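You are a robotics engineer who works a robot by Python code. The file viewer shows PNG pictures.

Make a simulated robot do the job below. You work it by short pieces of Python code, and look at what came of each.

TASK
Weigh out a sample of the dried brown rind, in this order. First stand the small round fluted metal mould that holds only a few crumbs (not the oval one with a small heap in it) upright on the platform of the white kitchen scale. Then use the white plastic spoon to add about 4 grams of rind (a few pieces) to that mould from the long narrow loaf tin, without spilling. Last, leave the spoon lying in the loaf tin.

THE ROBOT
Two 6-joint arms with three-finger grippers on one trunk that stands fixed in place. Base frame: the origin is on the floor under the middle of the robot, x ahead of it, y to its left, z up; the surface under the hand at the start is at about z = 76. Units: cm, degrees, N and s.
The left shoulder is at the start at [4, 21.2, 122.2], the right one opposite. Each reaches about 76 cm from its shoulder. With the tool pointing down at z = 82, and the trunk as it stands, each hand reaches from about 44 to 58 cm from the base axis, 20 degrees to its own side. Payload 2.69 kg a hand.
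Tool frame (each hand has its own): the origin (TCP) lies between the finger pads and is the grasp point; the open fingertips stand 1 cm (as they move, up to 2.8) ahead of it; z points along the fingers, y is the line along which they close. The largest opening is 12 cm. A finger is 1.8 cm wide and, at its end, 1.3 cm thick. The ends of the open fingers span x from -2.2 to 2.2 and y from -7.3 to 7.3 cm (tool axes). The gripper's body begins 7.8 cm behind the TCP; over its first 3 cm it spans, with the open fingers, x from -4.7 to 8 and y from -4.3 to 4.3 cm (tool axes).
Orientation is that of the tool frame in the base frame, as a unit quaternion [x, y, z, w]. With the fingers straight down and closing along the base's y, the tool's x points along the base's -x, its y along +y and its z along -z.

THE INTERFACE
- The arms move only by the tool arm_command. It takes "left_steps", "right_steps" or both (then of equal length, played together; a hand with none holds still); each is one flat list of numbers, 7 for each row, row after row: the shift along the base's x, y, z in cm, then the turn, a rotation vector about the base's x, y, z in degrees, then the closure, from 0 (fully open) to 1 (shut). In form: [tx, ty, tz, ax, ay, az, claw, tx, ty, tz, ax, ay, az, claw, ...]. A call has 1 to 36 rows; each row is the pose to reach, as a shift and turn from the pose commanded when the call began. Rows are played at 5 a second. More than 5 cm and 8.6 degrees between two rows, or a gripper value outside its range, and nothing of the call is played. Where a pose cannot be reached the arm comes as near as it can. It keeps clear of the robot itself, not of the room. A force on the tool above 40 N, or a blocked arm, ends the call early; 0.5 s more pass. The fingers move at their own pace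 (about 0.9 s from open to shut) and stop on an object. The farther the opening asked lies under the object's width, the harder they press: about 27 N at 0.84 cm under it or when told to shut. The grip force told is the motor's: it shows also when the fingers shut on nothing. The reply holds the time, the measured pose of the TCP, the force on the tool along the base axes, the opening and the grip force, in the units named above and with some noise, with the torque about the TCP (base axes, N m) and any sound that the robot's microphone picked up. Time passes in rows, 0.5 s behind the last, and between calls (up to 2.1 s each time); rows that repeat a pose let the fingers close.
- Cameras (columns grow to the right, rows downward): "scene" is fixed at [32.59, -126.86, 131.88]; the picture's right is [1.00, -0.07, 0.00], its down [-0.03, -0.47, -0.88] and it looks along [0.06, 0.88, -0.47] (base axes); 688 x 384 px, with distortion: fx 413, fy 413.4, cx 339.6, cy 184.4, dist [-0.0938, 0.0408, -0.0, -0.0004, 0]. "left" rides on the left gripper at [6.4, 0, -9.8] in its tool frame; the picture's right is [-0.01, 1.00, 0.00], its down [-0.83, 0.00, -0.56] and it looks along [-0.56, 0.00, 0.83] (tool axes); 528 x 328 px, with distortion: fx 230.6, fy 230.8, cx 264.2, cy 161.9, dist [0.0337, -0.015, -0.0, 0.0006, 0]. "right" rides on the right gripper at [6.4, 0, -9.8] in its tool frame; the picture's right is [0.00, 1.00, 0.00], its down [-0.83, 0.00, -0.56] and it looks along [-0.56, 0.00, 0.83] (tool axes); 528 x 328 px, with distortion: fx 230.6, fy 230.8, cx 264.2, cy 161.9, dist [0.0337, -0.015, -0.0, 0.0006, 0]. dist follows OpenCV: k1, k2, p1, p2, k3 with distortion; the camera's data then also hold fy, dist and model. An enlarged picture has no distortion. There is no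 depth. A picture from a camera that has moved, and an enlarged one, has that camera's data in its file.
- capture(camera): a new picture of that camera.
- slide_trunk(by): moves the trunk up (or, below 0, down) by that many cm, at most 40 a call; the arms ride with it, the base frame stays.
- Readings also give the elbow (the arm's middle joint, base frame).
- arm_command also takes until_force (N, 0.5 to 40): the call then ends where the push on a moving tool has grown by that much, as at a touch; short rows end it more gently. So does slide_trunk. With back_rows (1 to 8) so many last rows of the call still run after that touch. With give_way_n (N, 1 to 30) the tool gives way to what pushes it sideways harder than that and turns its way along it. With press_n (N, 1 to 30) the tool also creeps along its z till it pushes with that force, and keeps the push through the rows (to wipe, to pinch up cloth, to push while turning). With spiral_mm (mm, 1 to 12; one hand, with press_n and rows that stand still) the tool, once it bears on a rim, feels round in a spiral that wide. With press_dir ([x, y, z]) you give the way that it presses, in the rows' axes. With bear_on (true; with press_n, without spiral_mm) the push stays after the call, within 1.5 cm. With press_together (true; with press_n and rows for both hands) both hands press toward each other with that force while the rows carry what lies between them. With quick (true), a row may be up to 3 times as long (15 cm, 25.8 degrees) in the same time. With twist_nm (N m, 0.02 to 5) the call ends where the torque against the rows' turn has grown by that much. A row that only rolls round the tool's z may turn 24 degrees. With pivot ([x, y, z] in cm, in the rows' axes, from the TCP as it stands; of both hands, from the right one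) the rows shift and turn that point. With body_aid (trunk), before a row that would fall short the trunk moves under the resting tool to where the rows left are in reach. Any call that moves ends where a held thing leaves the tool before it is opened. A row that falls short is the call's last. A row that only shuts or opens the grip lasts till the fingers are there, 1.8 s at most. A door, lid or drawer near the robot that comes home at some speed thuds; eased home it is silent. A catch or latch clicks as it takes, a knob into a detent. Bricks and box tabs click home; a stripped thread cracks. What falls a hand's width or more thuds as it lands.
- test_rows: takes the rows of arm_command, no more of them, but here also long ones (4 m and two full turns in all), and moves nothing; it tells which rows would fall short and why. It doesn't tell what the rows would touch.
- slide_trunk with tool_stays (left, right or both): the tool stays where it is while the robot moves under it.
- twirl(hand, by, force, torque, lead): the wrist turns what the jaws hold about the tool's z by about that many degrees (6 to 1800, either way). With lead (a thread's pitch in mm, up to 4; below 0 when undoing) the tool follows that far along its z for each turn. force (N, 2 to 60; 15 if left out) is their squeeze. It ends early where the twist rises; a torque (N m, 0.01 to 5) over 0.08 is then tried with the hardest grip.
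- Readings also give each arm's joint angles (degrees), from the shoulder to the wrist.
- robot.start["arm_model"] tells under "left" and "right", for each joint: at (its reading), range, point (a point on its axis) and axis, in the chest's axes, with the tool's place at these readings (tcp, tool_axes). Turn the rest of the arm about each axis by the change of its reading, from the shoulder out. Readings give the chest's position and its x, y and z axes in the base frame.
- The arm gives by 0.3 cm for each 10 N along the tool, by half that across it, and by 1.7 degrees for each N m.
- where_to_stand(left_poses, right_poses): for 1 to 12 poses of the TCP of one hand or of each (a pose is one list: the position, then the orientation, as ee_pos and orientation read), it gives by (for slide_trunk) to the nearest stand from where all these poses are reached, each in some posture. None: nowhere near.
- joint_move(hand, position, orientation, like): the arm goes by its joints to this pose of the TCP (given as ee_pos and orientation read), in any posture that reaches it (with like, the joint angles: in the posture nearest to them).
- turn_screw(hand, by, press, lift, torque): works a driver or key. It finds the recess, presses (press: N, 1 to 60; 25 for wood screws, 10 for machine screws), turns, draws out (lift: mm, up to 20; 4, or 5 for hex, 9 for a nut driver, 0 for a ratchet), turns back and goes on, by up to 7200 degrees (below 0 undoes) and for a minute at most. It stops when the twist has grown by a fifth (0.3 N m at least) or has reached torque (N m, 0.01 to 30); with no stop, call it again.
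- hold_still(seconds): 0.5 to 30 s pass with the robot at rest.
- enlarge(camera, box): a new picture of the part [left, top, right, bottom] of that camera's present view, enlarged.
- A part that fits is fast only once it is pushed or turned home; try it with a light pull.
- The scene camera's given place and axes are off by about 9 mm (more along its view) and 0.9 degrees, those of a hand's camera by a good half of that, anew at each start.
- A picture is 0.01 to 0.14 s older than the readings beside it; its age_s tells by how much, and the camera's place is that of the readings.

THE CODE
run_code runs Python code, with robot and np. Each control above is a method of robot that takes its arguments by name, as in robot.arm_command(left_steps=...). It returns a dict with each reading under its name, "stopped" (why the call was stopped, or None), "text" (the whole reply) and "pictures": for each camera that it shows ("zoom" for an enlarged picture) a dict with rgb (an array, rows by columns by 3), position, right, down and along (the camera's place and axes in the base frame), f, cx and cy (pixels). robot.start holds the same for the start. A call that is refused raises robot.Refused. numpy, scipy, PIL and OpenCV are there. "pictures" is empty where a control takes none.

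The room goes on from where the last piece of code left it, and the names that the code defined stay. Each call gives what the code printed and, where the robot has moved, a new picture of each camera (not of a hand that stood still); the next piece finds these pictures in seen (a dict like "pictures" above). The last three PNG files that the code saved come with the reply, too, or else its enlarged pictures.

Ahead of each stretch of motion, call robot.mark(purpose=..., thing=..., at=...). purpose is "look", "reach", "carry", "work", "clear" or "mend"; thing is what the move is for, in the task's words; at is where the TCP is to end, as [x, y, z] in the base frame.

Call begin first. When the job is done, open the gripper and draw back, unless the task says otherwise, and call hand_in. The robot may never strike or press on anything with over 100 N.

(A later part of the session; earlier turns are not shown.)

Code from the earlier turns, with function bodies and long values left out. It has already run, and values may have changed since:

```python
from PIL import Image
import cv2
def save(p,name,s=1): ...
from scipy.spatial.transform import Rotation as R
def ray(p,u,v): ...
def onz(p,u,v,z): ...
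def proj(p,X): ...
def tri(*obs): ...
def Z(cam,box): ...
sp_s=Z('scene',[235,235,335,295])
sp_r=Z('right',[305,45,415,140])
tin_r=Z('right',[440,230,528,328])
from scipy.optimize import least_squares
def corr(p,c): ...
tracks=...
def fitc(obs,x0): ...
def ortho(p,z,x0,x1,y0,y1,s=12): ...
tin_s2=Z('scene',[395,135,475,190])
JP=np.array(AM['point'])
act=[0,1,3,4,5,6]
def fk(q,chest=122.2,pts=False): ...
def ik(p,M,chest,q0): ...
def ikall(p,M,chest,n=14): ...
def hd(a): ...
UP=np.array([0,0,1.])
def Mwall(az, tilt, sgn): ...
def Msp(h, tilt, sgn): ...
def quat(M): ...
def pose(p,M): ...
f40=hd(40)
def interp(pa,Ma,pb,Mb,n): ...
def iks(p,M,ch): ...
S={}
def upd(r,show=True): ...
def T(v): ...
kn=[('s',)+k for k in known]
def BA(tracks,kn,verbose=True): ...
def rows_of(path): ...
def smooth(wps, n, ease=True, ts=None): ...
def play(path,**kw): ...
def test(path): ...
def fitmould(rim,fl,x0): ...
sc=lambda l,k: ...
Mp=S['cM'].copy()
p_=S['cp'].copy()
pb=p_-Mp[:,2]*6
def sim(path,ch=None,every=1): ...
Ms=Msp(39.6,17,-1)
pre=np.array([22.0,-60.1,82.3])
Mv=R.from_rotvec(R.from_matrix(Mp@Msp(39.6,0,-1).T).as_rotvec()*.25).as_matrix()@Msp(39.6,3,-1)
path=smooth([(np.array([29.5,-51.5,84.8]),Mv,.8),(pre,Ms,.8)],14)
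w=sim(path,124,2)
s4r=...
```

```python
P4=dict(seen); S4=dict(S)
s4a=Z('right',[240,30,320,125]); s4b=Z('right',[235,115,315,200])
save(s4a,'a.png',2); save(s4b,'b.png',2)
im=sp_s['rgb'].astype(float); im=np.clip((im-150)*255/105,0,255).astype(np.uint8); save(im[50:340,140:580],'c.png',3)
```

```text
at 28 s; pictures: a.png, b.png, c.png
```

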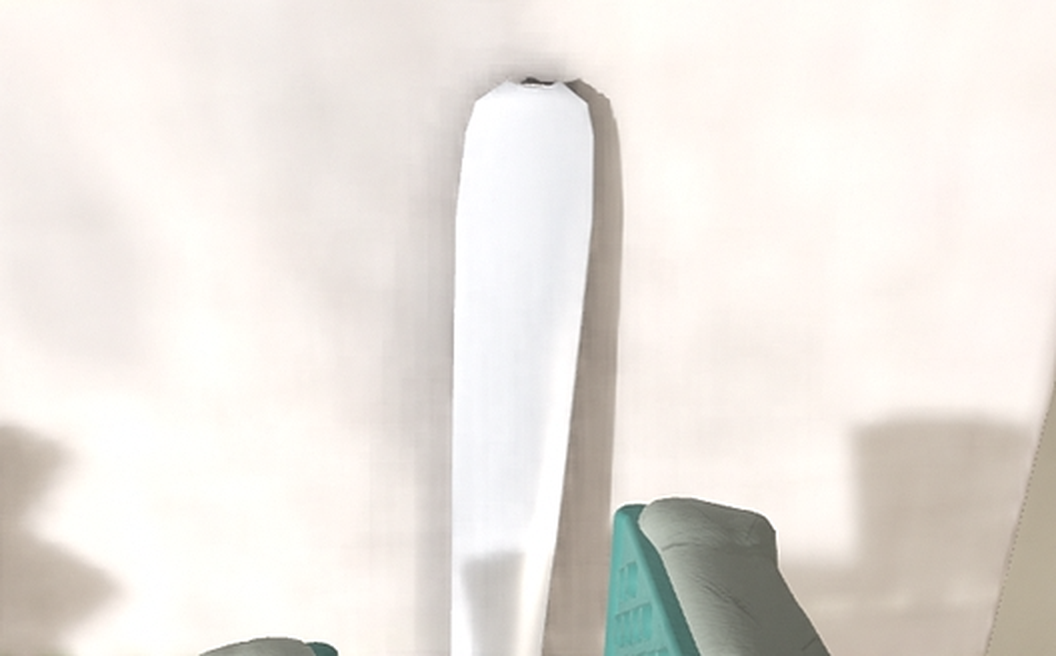

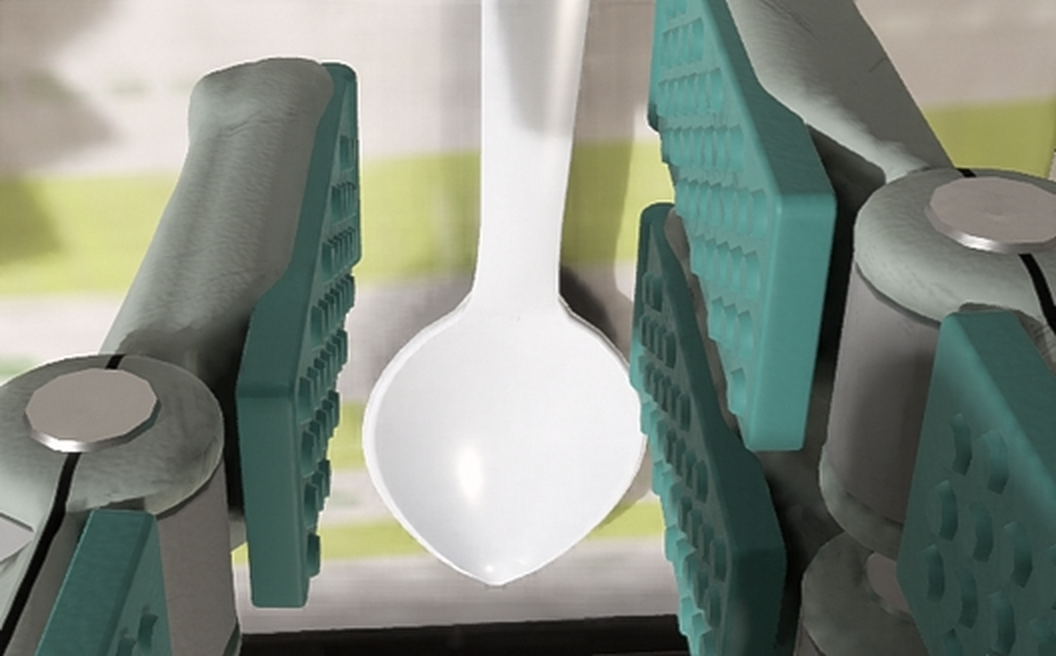

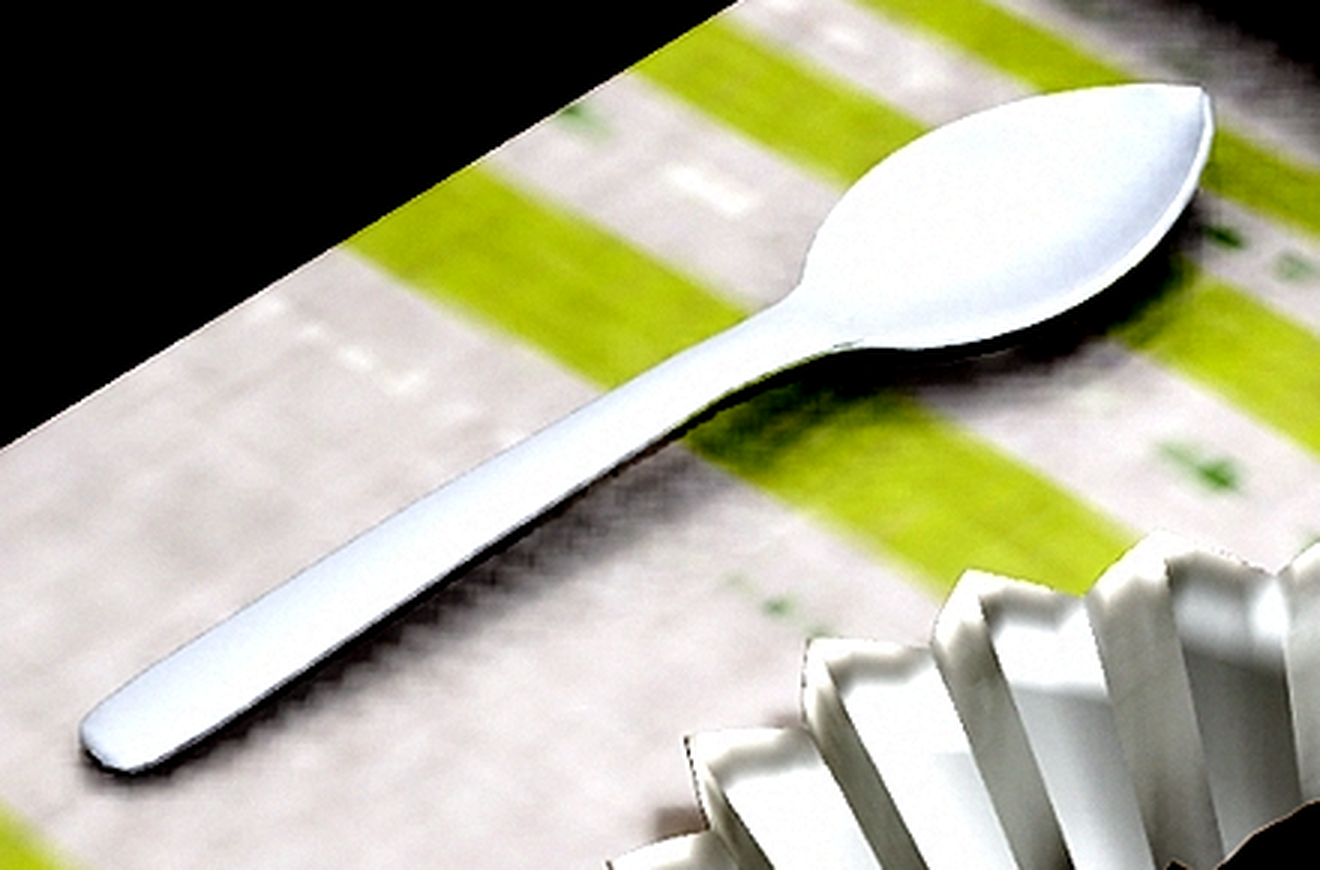

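```python
cc=lambda u,v:(140+(u+.5)/3-.5,50+(v+.5)/3-.5)
tracks['sp_end']=[('s',sp_s,*cc(95,750)),('r',sp_r,177,30),('r',s4a,267,43)]
tracks['sp_tip']=[('s',sp_s,*cc(1203,88)),('r',s4b,248,292)]
tracks['sp_neckR']=[('s',sp_s,*cc(862,342)),('r',sp_r,276,220),('r',s4b,233,153)]
tracks['sp_neckL']=[('s',sp_s,*cc(803,280)),('r',sp_r,299,206),('r',s4b,282,153)]
tracks.pop('sp_neck',None)
tracks['edge1']=[('s',sp_s,*cc(340,244)),('r',sp_r,389,74),('r',s4r,369,130)]
tracks['edge2']=[('s',sp_s,*cc(480,158)),('r',sp_r,413,113)]
C,PT=BA(tracks,kn,False); print(C)
for k in ('sp_end','sp_tip','sp_neckR','sp_neckL','edge1','edge2','T','tinA','tinB'): print(k,PT[k])
A=corr(sp_s,C['s']); Ba=corr(s4a,C['r']); Bb=corr(s4b,C['r'])
e0=PT['sp_end']; fs=PT['sp_tip']-e0; fs[2]=0; print('len',np.linalg.norm(fs)); fs/=np.linalg.norm(fs); ls=np.cross(UP,fs); print('head',np.degrees(np.arctan2(fs[1],fs[0])))
def edge3d(spts,rpts):
    rs=[ray(*a) for a in rpts]; out=[]
    for u,v in spts:
        o,d=ray(A,*cc(u,v)); best=None
        for (o1,d1),(o2,d2) in zip(rs[:-1],rs[1:]):
            n=np.cross(d1,d2); X=o+d*((o1-o)@n)/(d@n); w=np.linalg.lstsq(np.c_[d1,d2],X-o1,rcond=None)[0]
            if best is None or w.min()>best[0]: best=(w.min(),X)
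        X=best[1]; out.append([(X-e0)@fs,(X-e0)@ls,X[2]])
    return np.array(out)
print(edge3d([(130,682),(250,603),(400,510),(520,444),(620,385),(720,335),(780,302)],[(Ba,296.5,65),(Ba,296,107),(Ba,289,190),(Ba,279,270),(Bb,287,66),(Bb,280,130)]))
print(edge3d([(180,747),(300,671),(450,571),(570,496),(670,432),(750,383),(820,353)],[(Ba,233,68),(Ba,228,110),(Ba,226.5,190),(Ba,226,270),(Bb,241,66),(Bb,239,130)]))
# finger tips in the tool frame
for cam,u,v,x in ((Ba,308,255,2.2),(Bb,177,34,.9),(Bb,321,104,-.4)):
    o,d=ray(cam,u,v); o=S['M'].T@(o-S['p']); d=S['M'].T@d; y=1.195*(1 if x!=.9 else -1); print(o+d*(x-o[0])/d[0])
```

```text
{'s': array([-0.01, -0.43,  0.61, -0.17, -0.88,  0.4 ]), 'r': array([-0.69,  0.09, -0.89, -0.02,  0.23,  0.19]), 'l': array([ 0.  ,  0.06, -0.02, -0.05,  0.  , -0.01])}
sp_end [ 19.07 -62.29  76.38]
sp_tip [ 30.75 -52.68  77.14]
sp_neckR [ 26.75 -56.72  76.83]
sp_neckL [ 26.01 -55.89  76.94]
edge1 [ 20.71 -53.33  76.05]
edge2 [ 22.26 -51.8   75.94]
T [ 31.13 -45.81  77.78]
tinA [ 55.31 -18.99  80.91]
tinB [ 60.12 -25.93  81.07]
len 15.123858000534149
head 39.44258032770972
[[ 0.67  0.59 76.37]
 [ 2.24  0.64 76.5 ]
 [ 4.18  0.6  76.69]
 [ 5.75  0.55 76.74]
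 [ 7.08  0.5  76.85]
 [ 8.45  0.5  76.8 ]
 [ 9.29  0.49 76.81]]
[[ 0.56 -0.52 76.25]
 [ 2.06 -0.57 76.42]
 [ 4.04 -0.53 76.61]
 [ 5.67 -0.48 76.68]
 [ 7.06 -0.44 76.76]
 [ 8.17 -0.44 76.82]
 [ 9.15 -0.42 76.69]]
[2.2  1.03 2.54]
[ 0.9  -1.38  2.62]
[-0.4   1.04  2.64]
at 28 s; pictures: none, as the robot has not moved
```

```python
for u,v in ((262,108),(257.7,190),(252.5,270)):
    X=onz(Ba,u,v,76.55); print((X-e0)@fs,(X-e0)@ls)
X=onz(Bb,259.5,130,76.8); print((X-e0)@fs,(X-e0)@ls)
TH=8.; Ms=Msp(39.45,TH,-1)
gp=e0+fs*3.9+ls*.2; gp[2]=76.0+2.2*np.sin(np.radians(TH))
ps=gp-Ms[:,2]*2.77; print(ps)
path=smooth([(ps+UP*.6,Ms,.8)],6)+[(ps+UP*d,Ms,.8) for d in np.arange(.48,-.55,-.1)]
test(path)
robot.mark(purpose='reach',thing='white plastic spoon',at=ps.tolist())
r=play(path,until_force=2.5)
a=Z('right',[200,50,350,230]); b=Z('scene',[235,235,335,295])
```

```text
1.1184124882996733 0.011841288627973755
2.7628882363263094 0.0395211116395255
4.677075160968527 0.050433658330379126
8.827020674491923 0.03520703560734408
[ 21.65 -59.9   79.05]
every row is in reach
t 31.5 stop stopped in row 13 (right hand): the force on the tool changed by as much as was asked; the commanded pose now lies on the row's line, as far along as the tool got p [ 21.68 -60.01  79.2 ] z [ 0.11  0.09 -0.99] F [-0.9, 0.1, 0.9] T [-0.03, 0.01, 0.01] open 2.39 gf 0.2 q [-18.4  67.5   0.   58.6  89.5 -60.5 -76.8] ch 123.77
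time: 31.5
left_ee_pos: [55.23, 21.24, 102.13]
left_orientation: [0.0, 1.0, 0.0, 0.0]
left_contact_force: [-0.2, -0.9, 0.4]
left_torque: [0.0, -0.03, 0.02]
left_opening: 12.01
left_gripper_force: 0.0
left_joint angles: [70.2, 0.0, 0.0, 45.2, 0.0, -115.5, -0.1]
left_elbow: [32.33, 21.31, 116.41]
right_ee_pos: [21.68, -60.01, 79.2]
right_orientation: [-0.339, 0.938, 0.024, 0.067]
right_contact_force
["right joints allow a turn about the tool's z of: [250.0, -90.0]", "stopped in row 13 (right hand): the force on the tool changed by as much as was asked; the commanded pose now lies on the row's line, as far along as the tool got"]
at 32 s; pictures: scene, right, 059_zoom.png, 060_zoom.png
```

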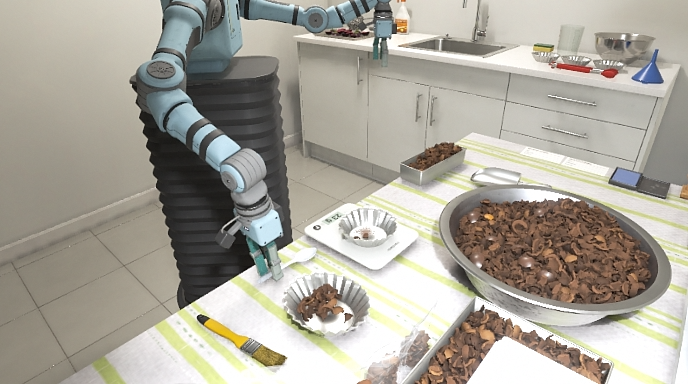

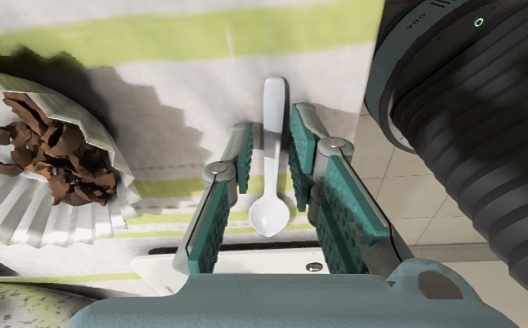

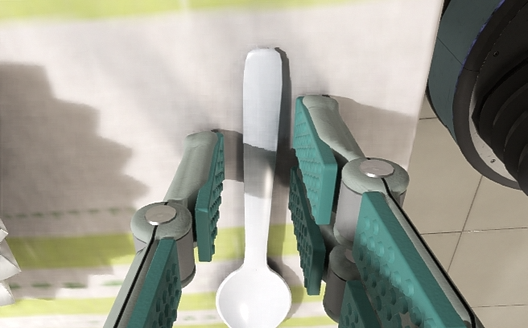

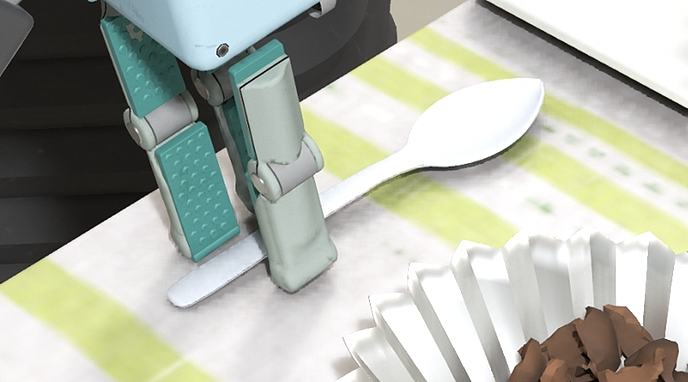

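```python
p_=S['cp']+ls*.08-UP*.16; M_=S['cM']
r=play([(p_,M_,.86),(p_,M_,.86),(p_,M_,1),(p_,M_,1)])
g5r=Z('right',[200,60,350,250]); g5s=Z('scene',[235,235,335,295]); S5=dict(S)
```

```text
t 32.7 stop None p [ 21.59 -59.92  78.99] z [ 0.11  0.09 -0.99] F [-0.5, 0.6, 1.4] T [-0.02, 0.07, -0.01] open 1.17 gf 27.0 q [-18.3  67.2   0.   58.7  89.  -60.5 -76.5] ch 123.77
["right joints allow a turn about the tool's z of: [250.0, -90.0]"]
at 33 s; pictures: scene, right, 063_zoom.png, 064_zoom.png
```

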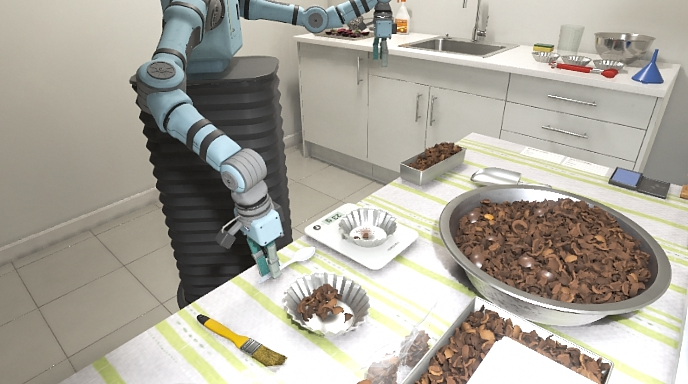

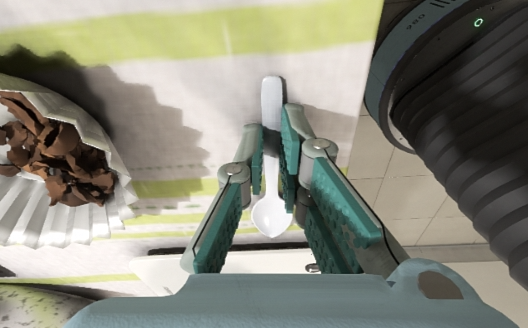

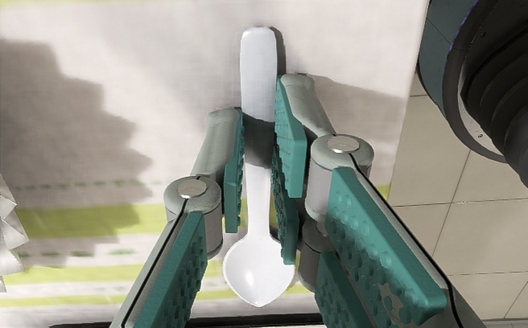

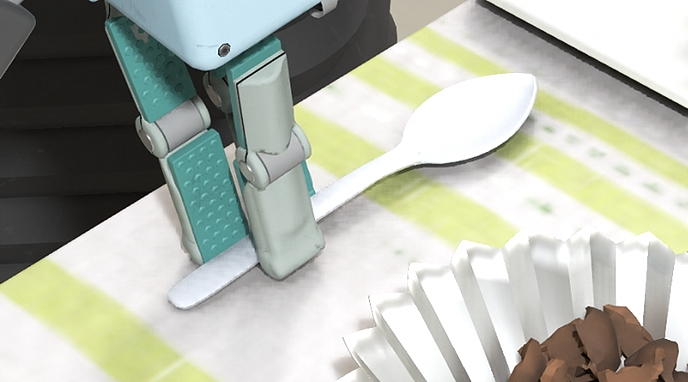

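```python
tipw,er=tri((corr(g5r,C['r']),257,307),(corr(g5s,C['s']),534,75)); endw,er2=tri((corr(g5r,C['r']),258,27),(corr(g5s,C['s']),172,302)); print(tipw,er,endw,er2)
f_=tipw-endw; f_[2]=0; f_/=np.linalg.norm(f_)
Fw=np.stack([f_,np.cross(UP,f_),UP],1)   # spoon frame as it lay on the table
SP={'tip':S['M'].T@(tipw-S['p']),'F':S['M'].T@Fw}; print(SP)
def Fsp(h,pitch,roll):
    # pitch>0: tip down ; roll>0: left side down
    return R.from_euler('ZYX',[h,pitch,-roll],degrees=True).as_matrix()
def sp(tip,h,pitch,roll=0,g=1,off=(0,0,0)):
    F=Fsp(h,pitch,roll); M=F@SP['F'].T; return (np.array(tip,float)-F@np.array(off,float)-M@SP['tip'],M,g)
seeds=[[40,50,0,50,30,-70,-70],[0,60,0,100,50,-85,-30],[60,5,0,50,0,-105,-40]]
t0=np.array([57.7,-22.4,0]); mt=np.array([42.6,-49.7,0])
for ch in (115,119):
    for s_,z,h,ph,ro in ((5,79,40,30,15),(5,79,40,30,20),(7,78.5,40,25,15),(9,79.5,40,15,8),(9,79.5,40,15,12),(9,84,40,3,0),(9,84,40,3,4),(5,79,30,30,15)):
        p,M,g=sp(t0+f40*s_+UP*z,h,ph,ro); print(ch,'tin',s_,z,h,ph,ro,iks(p,M,ch))
    for h,ph,ro in ((40,3,0),(60,3,0),(20,3,0),(40,50,0),(60,55,0),(40,40,40),(40,25,55),(20,25,55),(20,40,40)):
        p,M,g=sp(mt+UP*(83 if ph<10 else 80.5),h,ph,ro,off=(-2.5,0,0)); print(ch,'mould',h,ph,ro,iks(p,M,ch),p-M[:,2]*22)
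```

```text
[ 30.5  -52.36  77.03] [0.028243399256644982, 0.028243399256628738] [ 19.01 -62.27  76.18] [0.09078987228143177, 0.09078987228144296]
{'tip': array([-11.3 ,   0.12,   3.57]), 'F': array([[-0.99,  0.02, -0.14],
       [ 0.02,  1.  , -0.  ],
       [ 0.14, -0.  , -0.99]])}
115 tin 5 79 40 30 15 [[75, -6, 12, -26, -96, -38]]
115 tin 5 79 40 30 20 [[63, -8, 36, -33, -104, -45]]
115 tin 7 78.5 40 25 15 [[71, -6, 20, -24, -95, -39]]
115 tin 9 79.5 40 15 8 [[67, -2, 29, -12, -96, -40]]
115 tin 9 79.5 40 15 12 [[62, -4, 40, -16, -99, -41]]
115 tin 9 84 40 3 0 [[61, 5, 49, 6, -106, -41]]
115 tin 9 84 40 3 4 [[57, 3, 56, 2, -107, -41]]
115 tin 5 79 30 30 15 []
115 mould 40 3 0 [[25, 61, 69, 59, -101, -57]] [ 34.06 -56.63 107.35]
115 mould 60 3 0 [[43, 53, 48, 42, -103, -91]] [ 36.94 -59.13 107.35]
115 mould 20 3 0 [[11, 68, 84, 69, -94, -25]] [ 32.2  -53.29 107.35]
115 mould 40 50 0 [] [ 50.38 -42.93 105.15]
115 mould 60 55 0 [[48, 23, 58, -34, -115, -91]] [ 48.65 -38.85 104.16]
115 mould 40 40 40 [[14, 38, 107, -10, -109, -67]] [ 34.41 -36.47 102.22]
115 mould 40 25 55 [[-13, 55, 118, -1, -84, -32]] [ 25.88 -38.2   97.89]
115 mould 20 25 55 [[3, 33, 114, -22, -104, -43]] [ 30.82 -33.17  97.89]
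115 mould 20 40 40 [] [ 39.43 -34.46 102.22]
119 tin 5 79 40 30 15 []
119 tin 5 79 40 30 20 [[64, -8, 24, -32, -95, -39]]
119 tin 7 78.5 40 25 15 []
119 tin 9 79.5 40 15 8 []
119 tin 9 79.5 40 15 12 [[62, -4, 30, -15, -90, -39]]
119 tin 9 84 40 3 0 [[58, 5, 44, 6, -99, -42]]
119 tin 9 84 40 3 4 [[55, 3, 52, 2, -100, -41]]
119 tin 5 79 30 30 15 []
119 mould 40 3 0 [[23, 58, 65, 56, -96, -60]] [ 34.06 -56.63 107.35]
119 mould 60 3 0 [[42, 51, 43, 41, -96, -94]] [ 36.94 -59.13 107.35]
119 mould 20 3 0 [[10, 63, 81, 64, -91, -27]] [ 32.2  -53.29 107.35]
119 mould 40 50 0 [[61, 25, 26, -27, -107, -67]] [ 50.38 -42.93 105.15]
119 mould 60 55 0 [[47, 22, 52, -32, -109, -86]] [ 48.65 -38.85 104.16]
119 mould 40 40 40 [[11, 34, 102, -13, -102, -64]] [ 34.41 -36.47 102.22]
119 mould 40 25 55 [[-13, 47, 111, -8, -78, -35]] [ 25.88 -38.2   97.89]
119 mould 20 25 55 [[1, 29, 107, -25, -97, -39]] [ 30.82 -33.17  97.89]
119 mould 20 40 40 [[22, 25, 91, -27, -113, -58]] [ 39.43 -34.46 102.22]
at 33 s; pictures: none, as the robot has not moved
```

```python
view=sp(t0+f40*3+UP*84.5,40,14,3)
p_=S['cp'].copy(); M_=S['cM'].copy()
path=smooth([(p_+UP*3.5+f40*.7,M_,1),(p_+UP*7.5+f40*5+ls*1,M_,1),(p_+UP*9.5+f40*22+ls*3,M_,1),view],26)
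w=sim(path,None,4); test(path)
if w<.1:
    robot.mark(purpose='carry',thing='white plastic spoon',at=view[0].tolist())
    r=play(path)
    if not r['stopped']: upd(robot.slide_trunk(by=-9,tool_stays='right'))
    v6r=Z('right',[180,130,360,280]); v6s=Z('scene',[365,115,475,190]); S6=dict(S)
    save(v6r,'a.png',2); save(v6s,'b.png',1.5)
```

```text
0 [ 21.64 -59.95  79.24] [-19.  68.  59.  90. -60. -77.] 0.0
4 [ 22.38 -59.26  83.2 ] [-37.  83.  69. 108. -50. -72.] 0.0
8 [ 26.98 -53.48  87.25] [-35.  90.  84. 102. -51. -52.] 0.77
12 [ 35.14 -45.    88.43] [-58. 124.  93. 131. -25. -46.] 0.0
16 [ 42.86 -36.74  88.95] [-65. 147.  89. 161. -21. -53.] 1.25
20 [ 48.69 -30.42  89.19] [-61. 147.  94. 164. -15. -55.] 9.38
24 [ 51.43 -27.44  89.22] [-60. 147.  96. 164. -13. -55.] 13.47
25 [ 51.55 -27.31  89.22] [-60. 147.  96. 164. -13. -55.] 13.65
right hand would fall short: row 6, 7, 8, 9, 10 (row 6: the arm can't take that pose from this posture; short by 1.0 cm and 0.0 degrees; another posture of the arm reaches the last pose; with body_aid the robot looks for a place from which the rows are in reach)
at 33 s; pictures: scene
```

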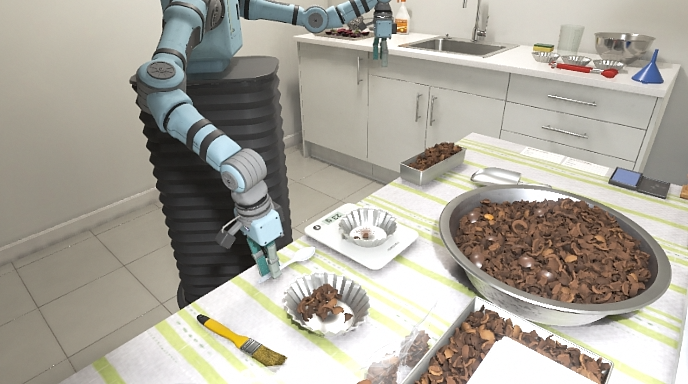

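```python
M1=sp([0,0,0],40,2,0)[1]; M2=sp([0,0,0],40,4,0)[1]
path=smooth([(p_+UP*3.5+f40*1.2,M_,1),(p_+UP*6.3+f40*6-ls*1,M1,1),(p_+UP*8+f40*21+ls*.5,M2,1),view],26)
w=sim(path,None,3); test(path)
print([np.round(p+M@SP['tip'],1).tolist() for p,M,g in path[3:14]])
if w<.1:
    robot.mark(purpose='carry',thing='white plastic spoon',at=view[0].tolist())
    r=play(path)
    if not r['stopped']: upd(robot.slide_trunk(by=-9,tool_stays='right'))
    v6r=Z('right',[180,130,360,280]); v6s=Z('scene',[365,115,475,190]); S6=dict(S)
    save(v6r,'a.png',2); save(v6s,'b.png',1.5)
```

```text
0 [ 21.64 -59.92  79.24] [-19.  68.  59.  90. -60. -77.] 0.0
3 [ 22.23 -59.41  81.84] [-28.  76.  66.  99. -56. -72.] 0.0
6 [ 25.87 -57.46  84.99] [-23.  78.  74.  92. -61. -59.] 0.0
9 [ 31.34 -52.94  86.25] [  0.  64.  79.  69. -82. -49.] 0.0
12 [ 37.17 -46.33  87.  ] [ 17.  48.  82.  49. -99. -44.] 0.0
15 [ 42.57 -39.83  87.85] [  30.   31.   80.   29. -109.  -45.] 0.0
18 [ 47.02 -33.96  88.54] [  40.   17.   71.   12. -112.  -46.] 0.0
21 [ 50.05 -29.6   89.  ] [  47.    9.   60.    1. -109.  -46.] 0.0
24 [ 51.45 -27.45  89.21] [  52.    5.   53.   -3. -106.  -44.] 0.0
25 [ 51.55 -27.31  89.22] [  52.    5.   52.   -4. -106.  -44.] 0.0
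every row is in reach
[[31.1, -51.8, 79.9], [31.7, -51.4, 81.0], [33.0, -50.9, 82.0], [34.8, -50.0, 82.7], [36.6, -48.9, 83.1], [38.4, -47.4, 83.4], [40.3, -45.6, 83.7], [42.2, -43.5, 83.9], [44.2, -41.2, 84.1], [46.1, -39.0, 84.2], [47.9, -36.8, 84.4]]
t 38.2 stop None p [ 51.54 -27.27  89.26] z [-0.04 -0.11 -0.99] F [-0.3, -0.2, 0.1] T [0.01, -0.03, 0.0] open 1.17 gf 26.5 q [  51.9    4.6    0.    52.    -3.5 -106.1  -44. ] ch 123.77
["right joints allow a turn about the tool's z of: [210.0, -120.0]"]
t 39.6 stop None p [ 51.59 -27.25  89.3 ] z [-0.04 -0.11 -0.99] F [0.7, 0.4, -1.0] T [0.0, -0.03, 0.02] open 1.17 gf 26.4 q [  54.6    4.8    0.    57.5   -3.8 -114.2  -44.8] ch 119.39
at 40 s; pictures: scene, right, left, a.png, b.png
```

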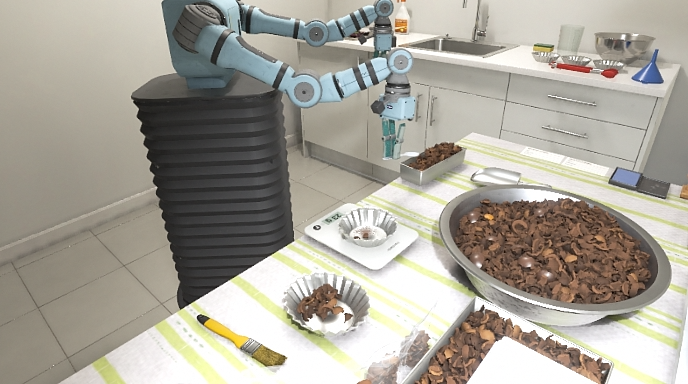

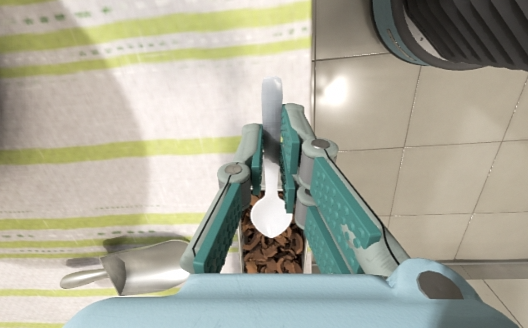

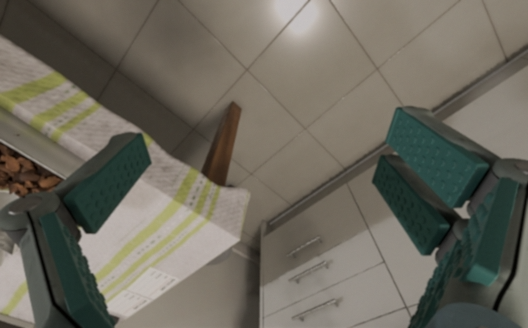

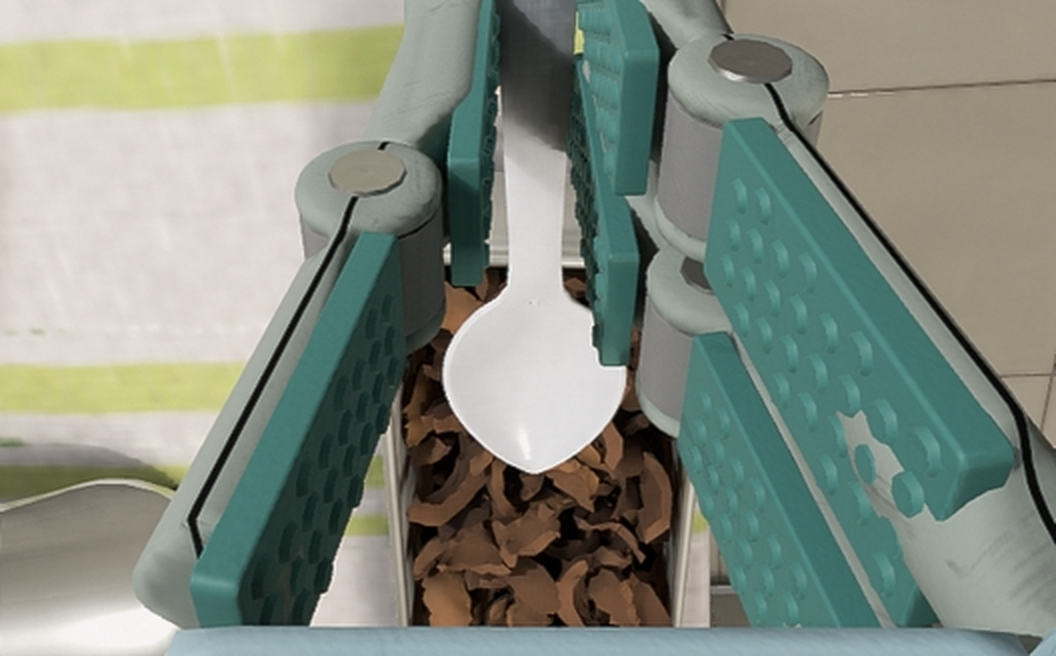

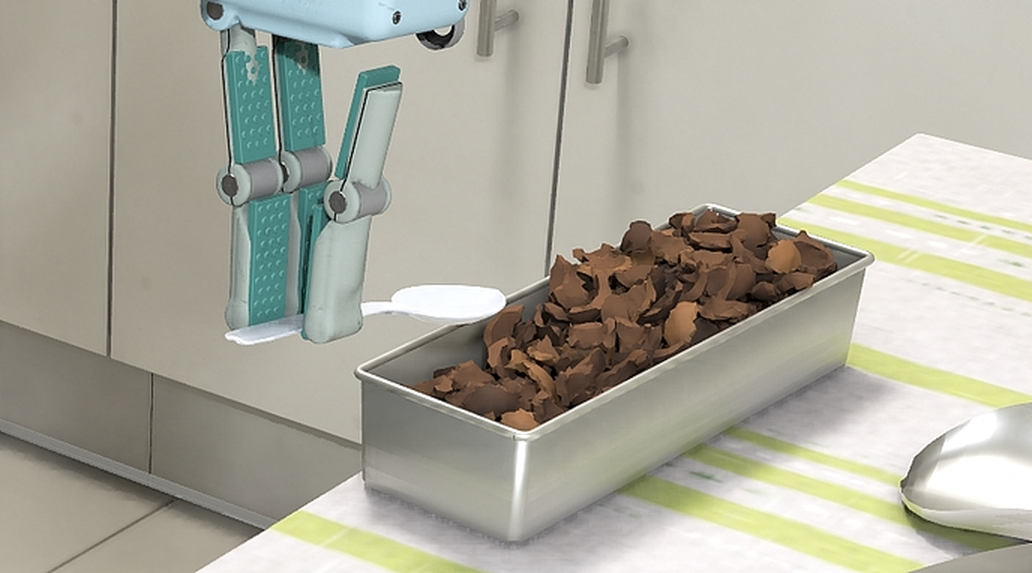

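```python
A=corr(v6s,C['s']); B=corr(v6r,C['r']); A2=corr(tin_s2,C['s']); B0=corr(tin_r,C['r'])
tip=T(SP['tip']); print(tip,proj(A,tip)*1.5,proj(B,tip)*2,tri((A,506/1.5,298/1.5),(B,267,237)))
def tin_pts(x):
    f=hd(x[3]);l=np.cross(UP,f);c=np.array(x[:3]); return dict(A=c+l*x[5]/2,B=c-l*x[5]/2,C=c-l*x[5]/2+f*x[4],D=c+l*x[5]/2+f*x[4])
eo=[(A2,'AB',sc([(190,318),(330,373)],1.5)),(A2,'BC',sc([(430,361),(800,164)],1.5)),(A2,'AD',sc([(200,268),(390,178)],1.5)),(A2,'CD',sc([(820,129)],1.5)),
    (B,'AB',sc([(497,259),(575,260)],2)),(B,'BC',sc([(393,450),(403,615)],2)),(B,'AD',sc([(690,490),(679,615)],2)),
    (B0,'AB',[(360,103),(460,70)]),(B0,'BC',[(350,150),(400,233)]),(B0,'AD',[(495,100),(520,155)])]
def res(x):
    P=tin_pts(x);r=[]
    for p,e,l in eo:
        a,b=P[e[0]],P[e[1]]
        for u,v in l:
            o,d=ray(p,u,v);n=np.cross(d,b-a);n/=np.linalg.norm(n); r.append((o-a)@n*(2 if p is B else .5 if p is B0 else 1))
    return r
s=least_squares(res,[57.7,-22.4,81,40,23.6,7.7]); print(s.x,s.fun); TIN=s.x
ft=hd(TIN[3]); lt=np.cross(UP,ft); t0=np.array([TIN[0],TIN[1],0])
def tc(X): return np.array([(X-t0)@ft,(X-t0)@lt,X[2]])
print('tip',tc(tip))
for n,a_,b_ in (('orange near',(365,362),(462,305)),('left tall',(345,228),(655,490)),('mid',(378,290),(572,485))):
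    X,e=tri((A2,a_[0]/1.5,a_[1]/1.5),(B,b_[0]/2,b_[1]/2)); print(n,tc(X),e)
def overlay(p,k,zs):
    im=np.array(Image.fromarray(p['rgb']).resize((int(p['rgb'].shape[1]*k),int(p['rgb'].shape[0]*k)),Image.LANCZOS))
    for z,col in zs:
        for s_ in range(0,15,2):
            u,v=proj(p,t0+ft*s_+UP*z)[0]*k; cv2.circle(im,(int(u),int(v)),2,col,-1); cv2.putText(im,str(s_),(int(u)+3,int(v)),0,.4,col)
    return im
v6r2=Z('right',[230,180,315,276]); v6l=Z('left',[0,110,110,220])
save(overlay(corr(v6r2,C['r']),2,[(80,(0,255,255))]),'a.png'); save(overlay(A2,1.5,[(80,(0,255,255))]),'b.png'); save(overlay(B0,3,[(80,(0,255,255))])[100:850,900:],'c.png')
```

```text
[ 60.07 -20.44  84.59] [[496.28 287.77]] [[529.39 472.15]] (array([ 60.61, -19.86,  83.9 ]), [0.0074078644807274345, 0.007407864480720683])
[ 57.76 -22.07  80.67  40.24  23.85   8.06] [ 0.02  0.04  0.05 -0.07 -0.02 -0.02  0.   -0.02  0.01 -0.13  0.06  0.1
 -0.03  0.   -0.05  0.18  0.11 -0.07 -0.19]
tip [ 2.81 -0.24 84.59]
orange near [ 2.05 -2.13 79.99] [0.1417240475754737, 0.1417240475754659]
left tall [ 7.87  3.01 80.47] [0.19446717814293707, 0.1944671781429077]
mid [ 7.74  1.03 79.67] [0.47022724894181533, 0.4702272489418253]
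at 40 s; pictures: a.png, b.png, c.png
```

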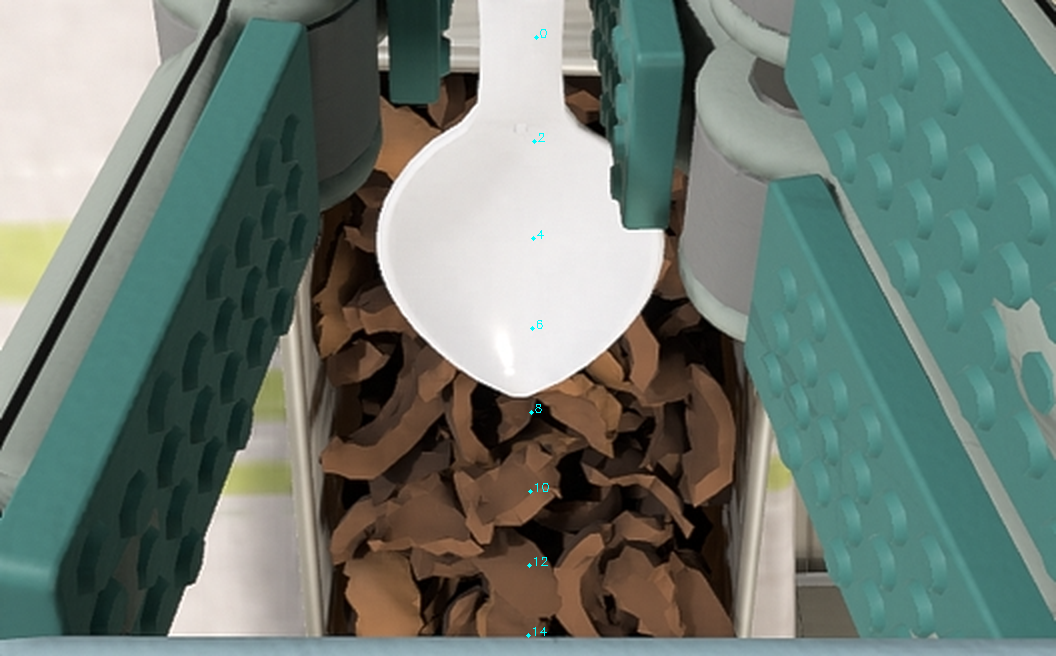

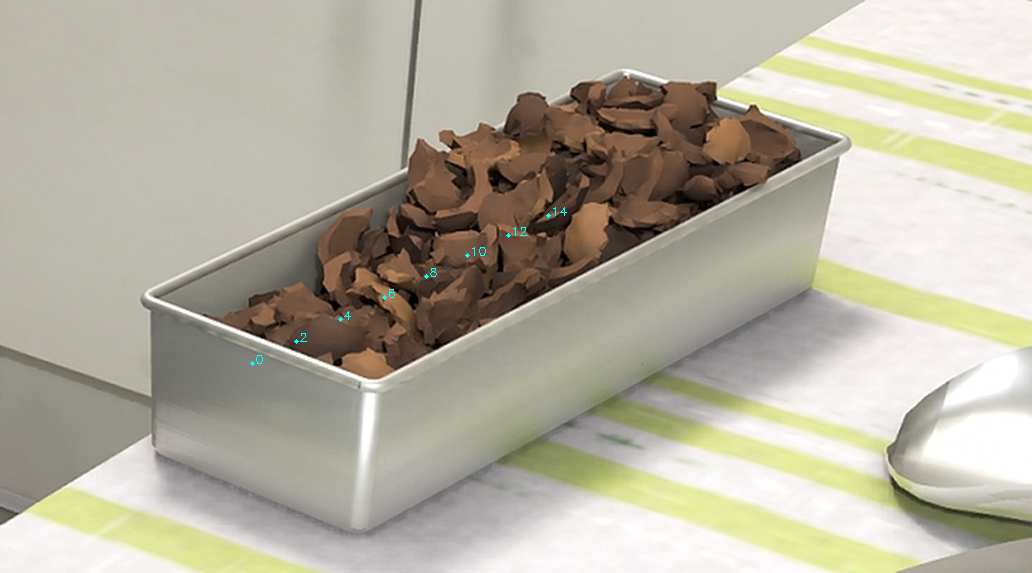

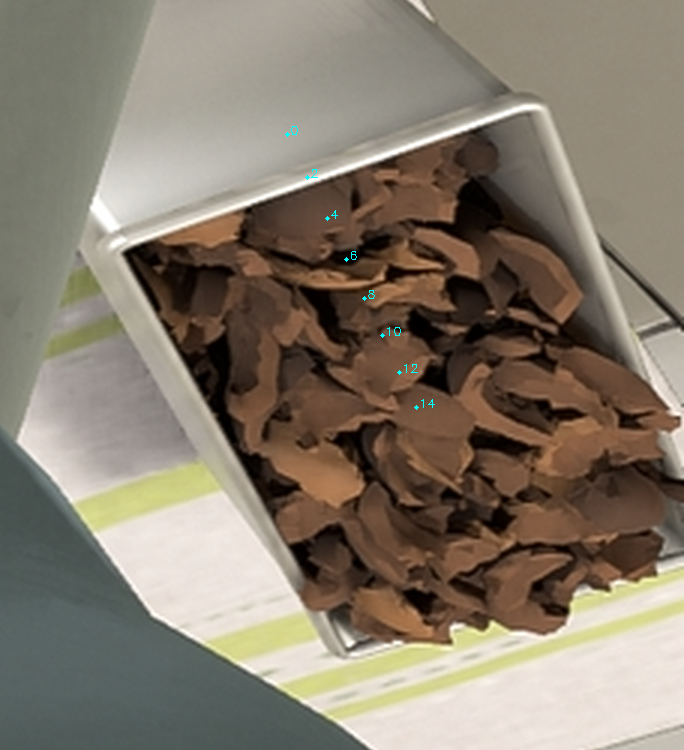

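```python
def T_(S_,v): return S_['p']+S_['M']@np.array(v,float)
print(proj(A,[T([2.2,.585,2.7]),T([.4,.585,2.7])])*1.5, proj(corr(g5s,C['s']),[T_(S5,[2.2,.585,2.7]),T_(S5,[.4,.585,2.7])]))
zz=Z('scene',[378,135,430,168]); save(zz,'a.png',2)
Az=corr(zz,C['s']); print(proj(Az,[T([2.2,.585,2.7]),T([.4,.585,2.7]),tip,T(S5['M'].T@(endw-S5['p']))])*2)
r=robot.capture(camera='scene'); print(r.keys())
```

```text
[[247.65 333.02]
 [281.96 322.99]] [[206.3  268.53]
 [251.42 237.29]]
[[ 254.38  540.5 ]
 [ 358.57  510.01]
 [1009.5   403.04]
 [ 208.76  551.28]]
dict_keys(['stopped', 'text', 'taken', 'pictures'])
at 40 s; pictures: a.png
```

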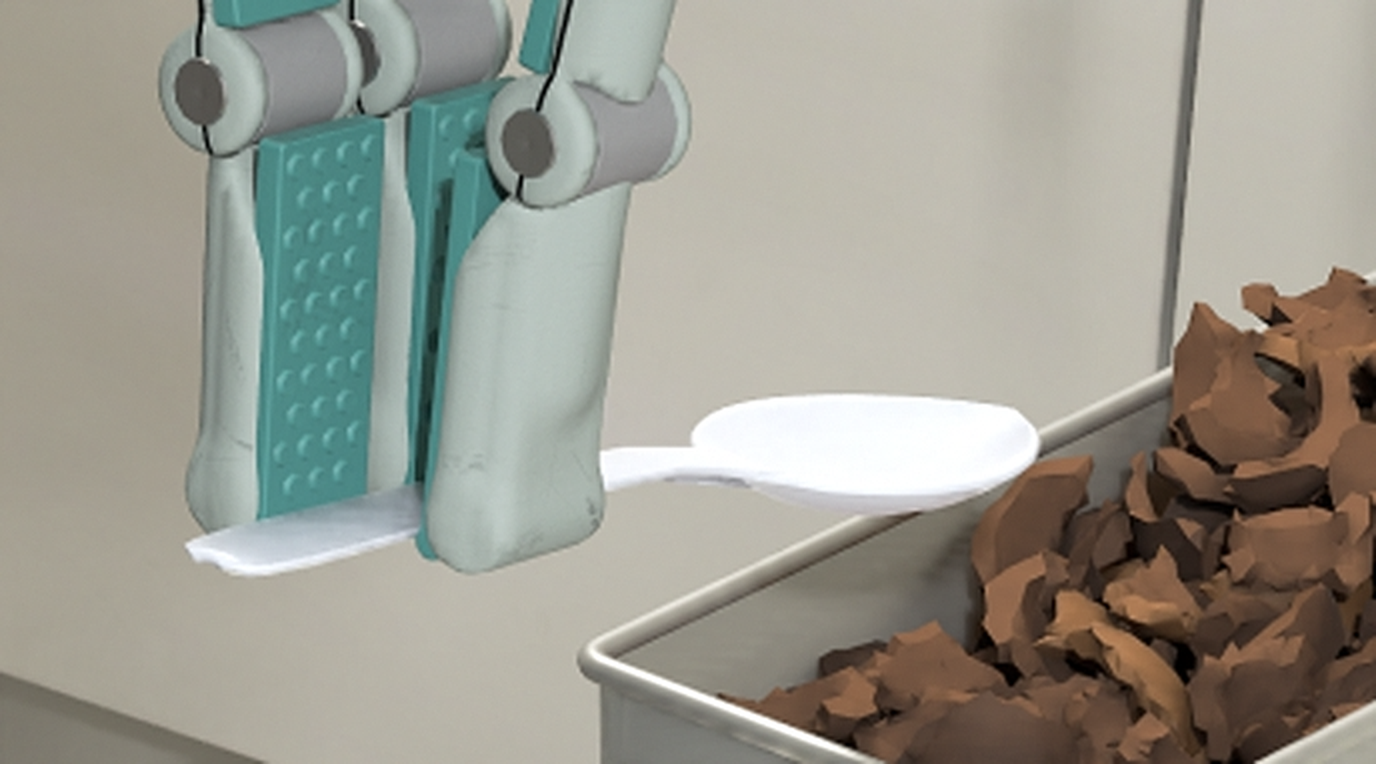

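```python
def tp(s_,l_,z,ph,ro,h=None): return sp(t0+ft*s_+lt*l_+UP*z,TIN[3] if h is None else h,ph,ro)
under=np.array([[0,0,-.1],[-1,0,-.7],[-2,0,-1],[-2.8,0,-1.08],[-4,0,-.95],[-5.5,0,-.55],[-6.5,0,-.5],[-8,0,-.5],[-9,0,-.55],[-11,0,-.65],[-13,0,-.85],[-15.1,0,-1.05]])
def clear(p,M):
    F=M@SP['F']; tip=p+M@SP['tip']; out=9
    lines=[tip+under@F.T, tip+(under[5:]+[0,.5,0])@F.T,tip+np.array([[0,0,0],[-1.3,1.3,-.1],[-3,1.75,-.2],[-4.6,1.3,-.3],[-5.5,.5,-.4]])@F.T]
    lines+=[p+np.array([[-2.2,y,2.75],[2.2,y,2.75]])@M.T for y in (.6,1.8)]+[p+np.array([[-.9,-1.8,2.75],[.9,-1.8,2.75]])@M.T]
    for L in lines:
        Q=np.array([tc(X) for X in L]); Q=np.concatenate([np.linspace(a,b,12) for a,b in zip(Q[:-1],Q[1:])])
        d=np.hypot(Q[:,0],Q[:,2]-80.7); i=d.argmin(); out=min(out,(d[i] if (Q[i,2]>80.7 or abs(Q[i,0])>1.5) else -d[i])-.2)
    return out
def state(p=None,M=None):
    p=S['p'] if p is None else p; M=S['M'] if M is None else M
    e=R.from_matrix(M@SP['F']).as_euler('ZYX',degrees=True); return tc(p+M@SP['tip']),e*[1,1,-1]
for a in ((4,0,80.8,36,20,45),(6,0,78.7,36,22,45),(8,0,78.3,32,22,45),(9.5,0,78.7,24,17,45),(10,0,80,14,10,44),(10,0,82,6,4,43),(9.5,0,83.5,3,0,42),(8,0,78.3,32,20,50),(8,.5,78.3,32,18,55)):
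    p,M,g=tp(*a); print(a,round(clear(p,M),2),iks(p,M,115),iks(p,M,112))
```

```text
(4, 0, 80.8, 36, 20, 45) 1.28 [[69, -9, 28, -37, -104, -50]] [[70, -9, 32, -38, -109, -53]]
(6, 0, 78.7, 36, 22, 45) 1.03 [] []
(8, 0, 78.3, 32, 22, 45) 1.33 [] []
(9.5, 0, 78.7, 24, 17, 45) 0.77 [] []
(10, 0, 80, 14, 10, 44) 0.64 [[68, -3, 28, -13, -93, -43]] [[69, -3, 33, -13, -99, -45]]
(10, 0, 82, 6, 4, 43) 1.44 [[63, 2, 40, -1, -99, -44]] [[65, 2, 44, -1, -104, -44]]
(9.5, 0, 83.5, 3, 0, 42) 2.52 [[63, 4, 44, 6, -102, -43]] [[65, 4, 46, 6, -107, -43]]
(8, 0, 78.3, 32, 20, 50) 1.38 [] []
(8, 0.5, 78.3, 32, 18, 55) 1.41 [] []
at 40 s; pictures: none, as the robot has not moved
```

```python
def wd(p,M,ch): return np.linalg.norm(p-M[:,2]*22.04-np.array([4,-21.2,ch]))
print([ (e,round(np.linalg.norm(fk([60,5,0,e,0,-100,0],0,True)[2][4]-JP[1]),2)) for e in (5,12,20,25,30,40)])
for h in (40,50,60):
  for s_,z,ph in ((2.5,80.6,36),(4.5,78.8,34),(6,78.3,31),(7.5,78.3,27),(8.5,78.7,21),(9,79.5,15),(9,81,8)):
    ro=next(r_ for r_ in range(0,60) if wd(*tp(s_,0,z,ph,r_,h)[:2],113)<53.0)
    print(h,s_,z,ph,'roll',ro,'clear',round(clear(*tp(s_,0,z,ph,ro,h)[:2]),2))
```

```text
[(5, np.float64(53.38)), (12, np.float64(53.48)), (20, np.float64(53.35)), (25, np.float64(53.14)), (30, np.float64(52.83)), (40, np.float64(51.91))]
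40 2.5 80.6 36 roll 17 clear 0.22
40 4.5 78.8 34 roll 22 clear 0.02
40 6 78.3 31 roll 22 clear -1.2
40 7.5 78.3 27 roll 21 clear 0.42
40 8.5 78.7 21 roll 15 clear 0.31
40 9 79.5 15 roll 7 clear 0.3
40 9 81 8 roll 0 clear 0.8
50 2.5 80.6 36 roll 14 clear 0.25
50 4.5 78.8 34 roll 17 clear 0.01
50 6 78.3 31 roll 18 clear -1.22
50 7.5 78.3 27 roll 18 clear 0.46
50 8.5 78.7 21 roll 14 clear 0.36
50 9 79.5 15 roll 9 clear 0.26
50 9 81 8 roll 3 clear 0.78
60 2.5 80.6 36 roll 11 clear 0.3
60 4.5 78.8 34 roll 15 clear 0.04
60 6 78.3 31 roll 16 clear -1.38
60 7.5 78.3 27 roll 17 clear 0.59
60 8.5 78.7 21 roll 14 clear 0.36
60 9 79.5 15 roll 11 clear 0.18
60 9 81 8 roll 7 clear 0.71
at 40 s; pictures: none, as the robot has not moved
```

```python
def look(tag=''):
    global zr,zs
    zr=Z('right',[215,165,330,276]); zs=Z('scene',[385,125,470,185]); save(zr,'a.png',1.6); save(zs,'b.png',1.6); print('state',*state())
dz=S['ch']-113.5
entry=tp(3.3,0,81.2+dz,35,18,48)
path=smooth([entry],7); w=sim(path,None,3); test(path)
if w<.1:
    robot.mark(purpose='work',thing='rind in the loaf tin',at=tp(8,.4,78.3,27,20,48)[0].tolist())
    r=play(path)
    r=upd(robot.slide_trunk(by=-dz)); S['cp']=S['cp']-UP*dz; print(state(),S['cp']-S['p'])
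    path=smooth([tp(5,.2,79.1,34,20,48),tp(6.5,.3,78.35,31,21,48),tp(8,.4,78.3,27,20.5,48)],18)
    print([round(clear(p,M),1) for p,M,g in path]); w=sim(path,None,4); test(path)
    if w<.1: r=play(path,until_force=3.5)
    look()
```

```text
0 [ 51.67 -27.23  89.52] [  55.    4.   57.   -6. -114.  -46.] 0.0
3 [ 53.09 -26.39  92.94] [  62.   -4.   47.  -25. -113.  -54.] 0.0
6 [ 54.06 -25.8   95.3 ] [  66.   -8.   39.  -36. -110.  -58.] 0.0
every row is in reach
t 41.4 stop None p [ 54.15 -25.77  95.28] z [-0.06 -0.52 -0.85] F [-1.2, 0.1, 0.7] T [0.0, 0.01, 0.02] open 1.17 gf 27.5 q [  66.8   -8.1    0.    38.2  -36.2 -109.6  -57.2] ch 119.4
["right joints allow a turn about the tool's z of: [230.0, -110.0]"]
t 42.6 stop None p [ 54.13 -25.72  89.45] z [-0.06 -0.52 -0.85] F [-0.1, 0.6, 0.7] T [0.01, -0.03, -0.01] open 1.17 gf 26.7 q [  67.    -8.1    0.    38.   -36.1 -109.7  -57.2] ch 113.44
(array([ 3.39,  0.03, 81.23]), array([47.99, 35.08, 17.72])) [-0.07 -0.08 -0.04]
[np.float64(1.1), np.float64(1.0), np.float64(0.9), np.float64(0.9), np.float64(0.8), np.float64(0.7), np.float64(0.6), np.float64(0.5), np.float64(0.5), np.float64(0.5), np.float64(0.5), np.float64(0.5), np.float64(0.5), np.float64(0.6), np.float64(0.6), np.float64(0.6), np.float64(0.6), np.float64(0.7)]
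0 [ 54.08 -25.78  89.36] [  66.   -8.   39.  -36. -110.  -58.] 0.0
4 [ 54.47 -25.3   88.39] [  67.   -9.   36.  -36. -107.  -56.] 0.0
8 [ 55.27 -24.43  86.8 ] [  67.   -9.   32.  -36. -102.  -52.] 0.0
12 [ 56.13 -23.62  85.62] [ 66.  -9.  33. -34. -99. -51.] 0.0
16 [ 56.59 -23.22  85.23] [ 65.  -9.  33. -31. -98. -50.] 0.0
17 [ 56.62 -23.21  85.21] [ 65.  -9.  33. -31. -98. -50.] 0.0
every row is in reach
t 46.5 stop None p [ 56.55 -23.06  85.31] z [ 0.06 -0.46 -0.89] F [-1.0, -1.2, 0.2] T [0.06, 0.02, 0.01] open 1.17 gf 26.7 q [ 65.8  -9.2   0.   32.1 -31.5 -97.5 -49.4] ch 113.44
["right joints allow a turn about the tool's z of: [220.0, -120.0]"]
state [ 8.    0.56 78.34] [48.08 27.31 20.41]
at 47 s; pictures: scene, right, left, a.png, b.png
```

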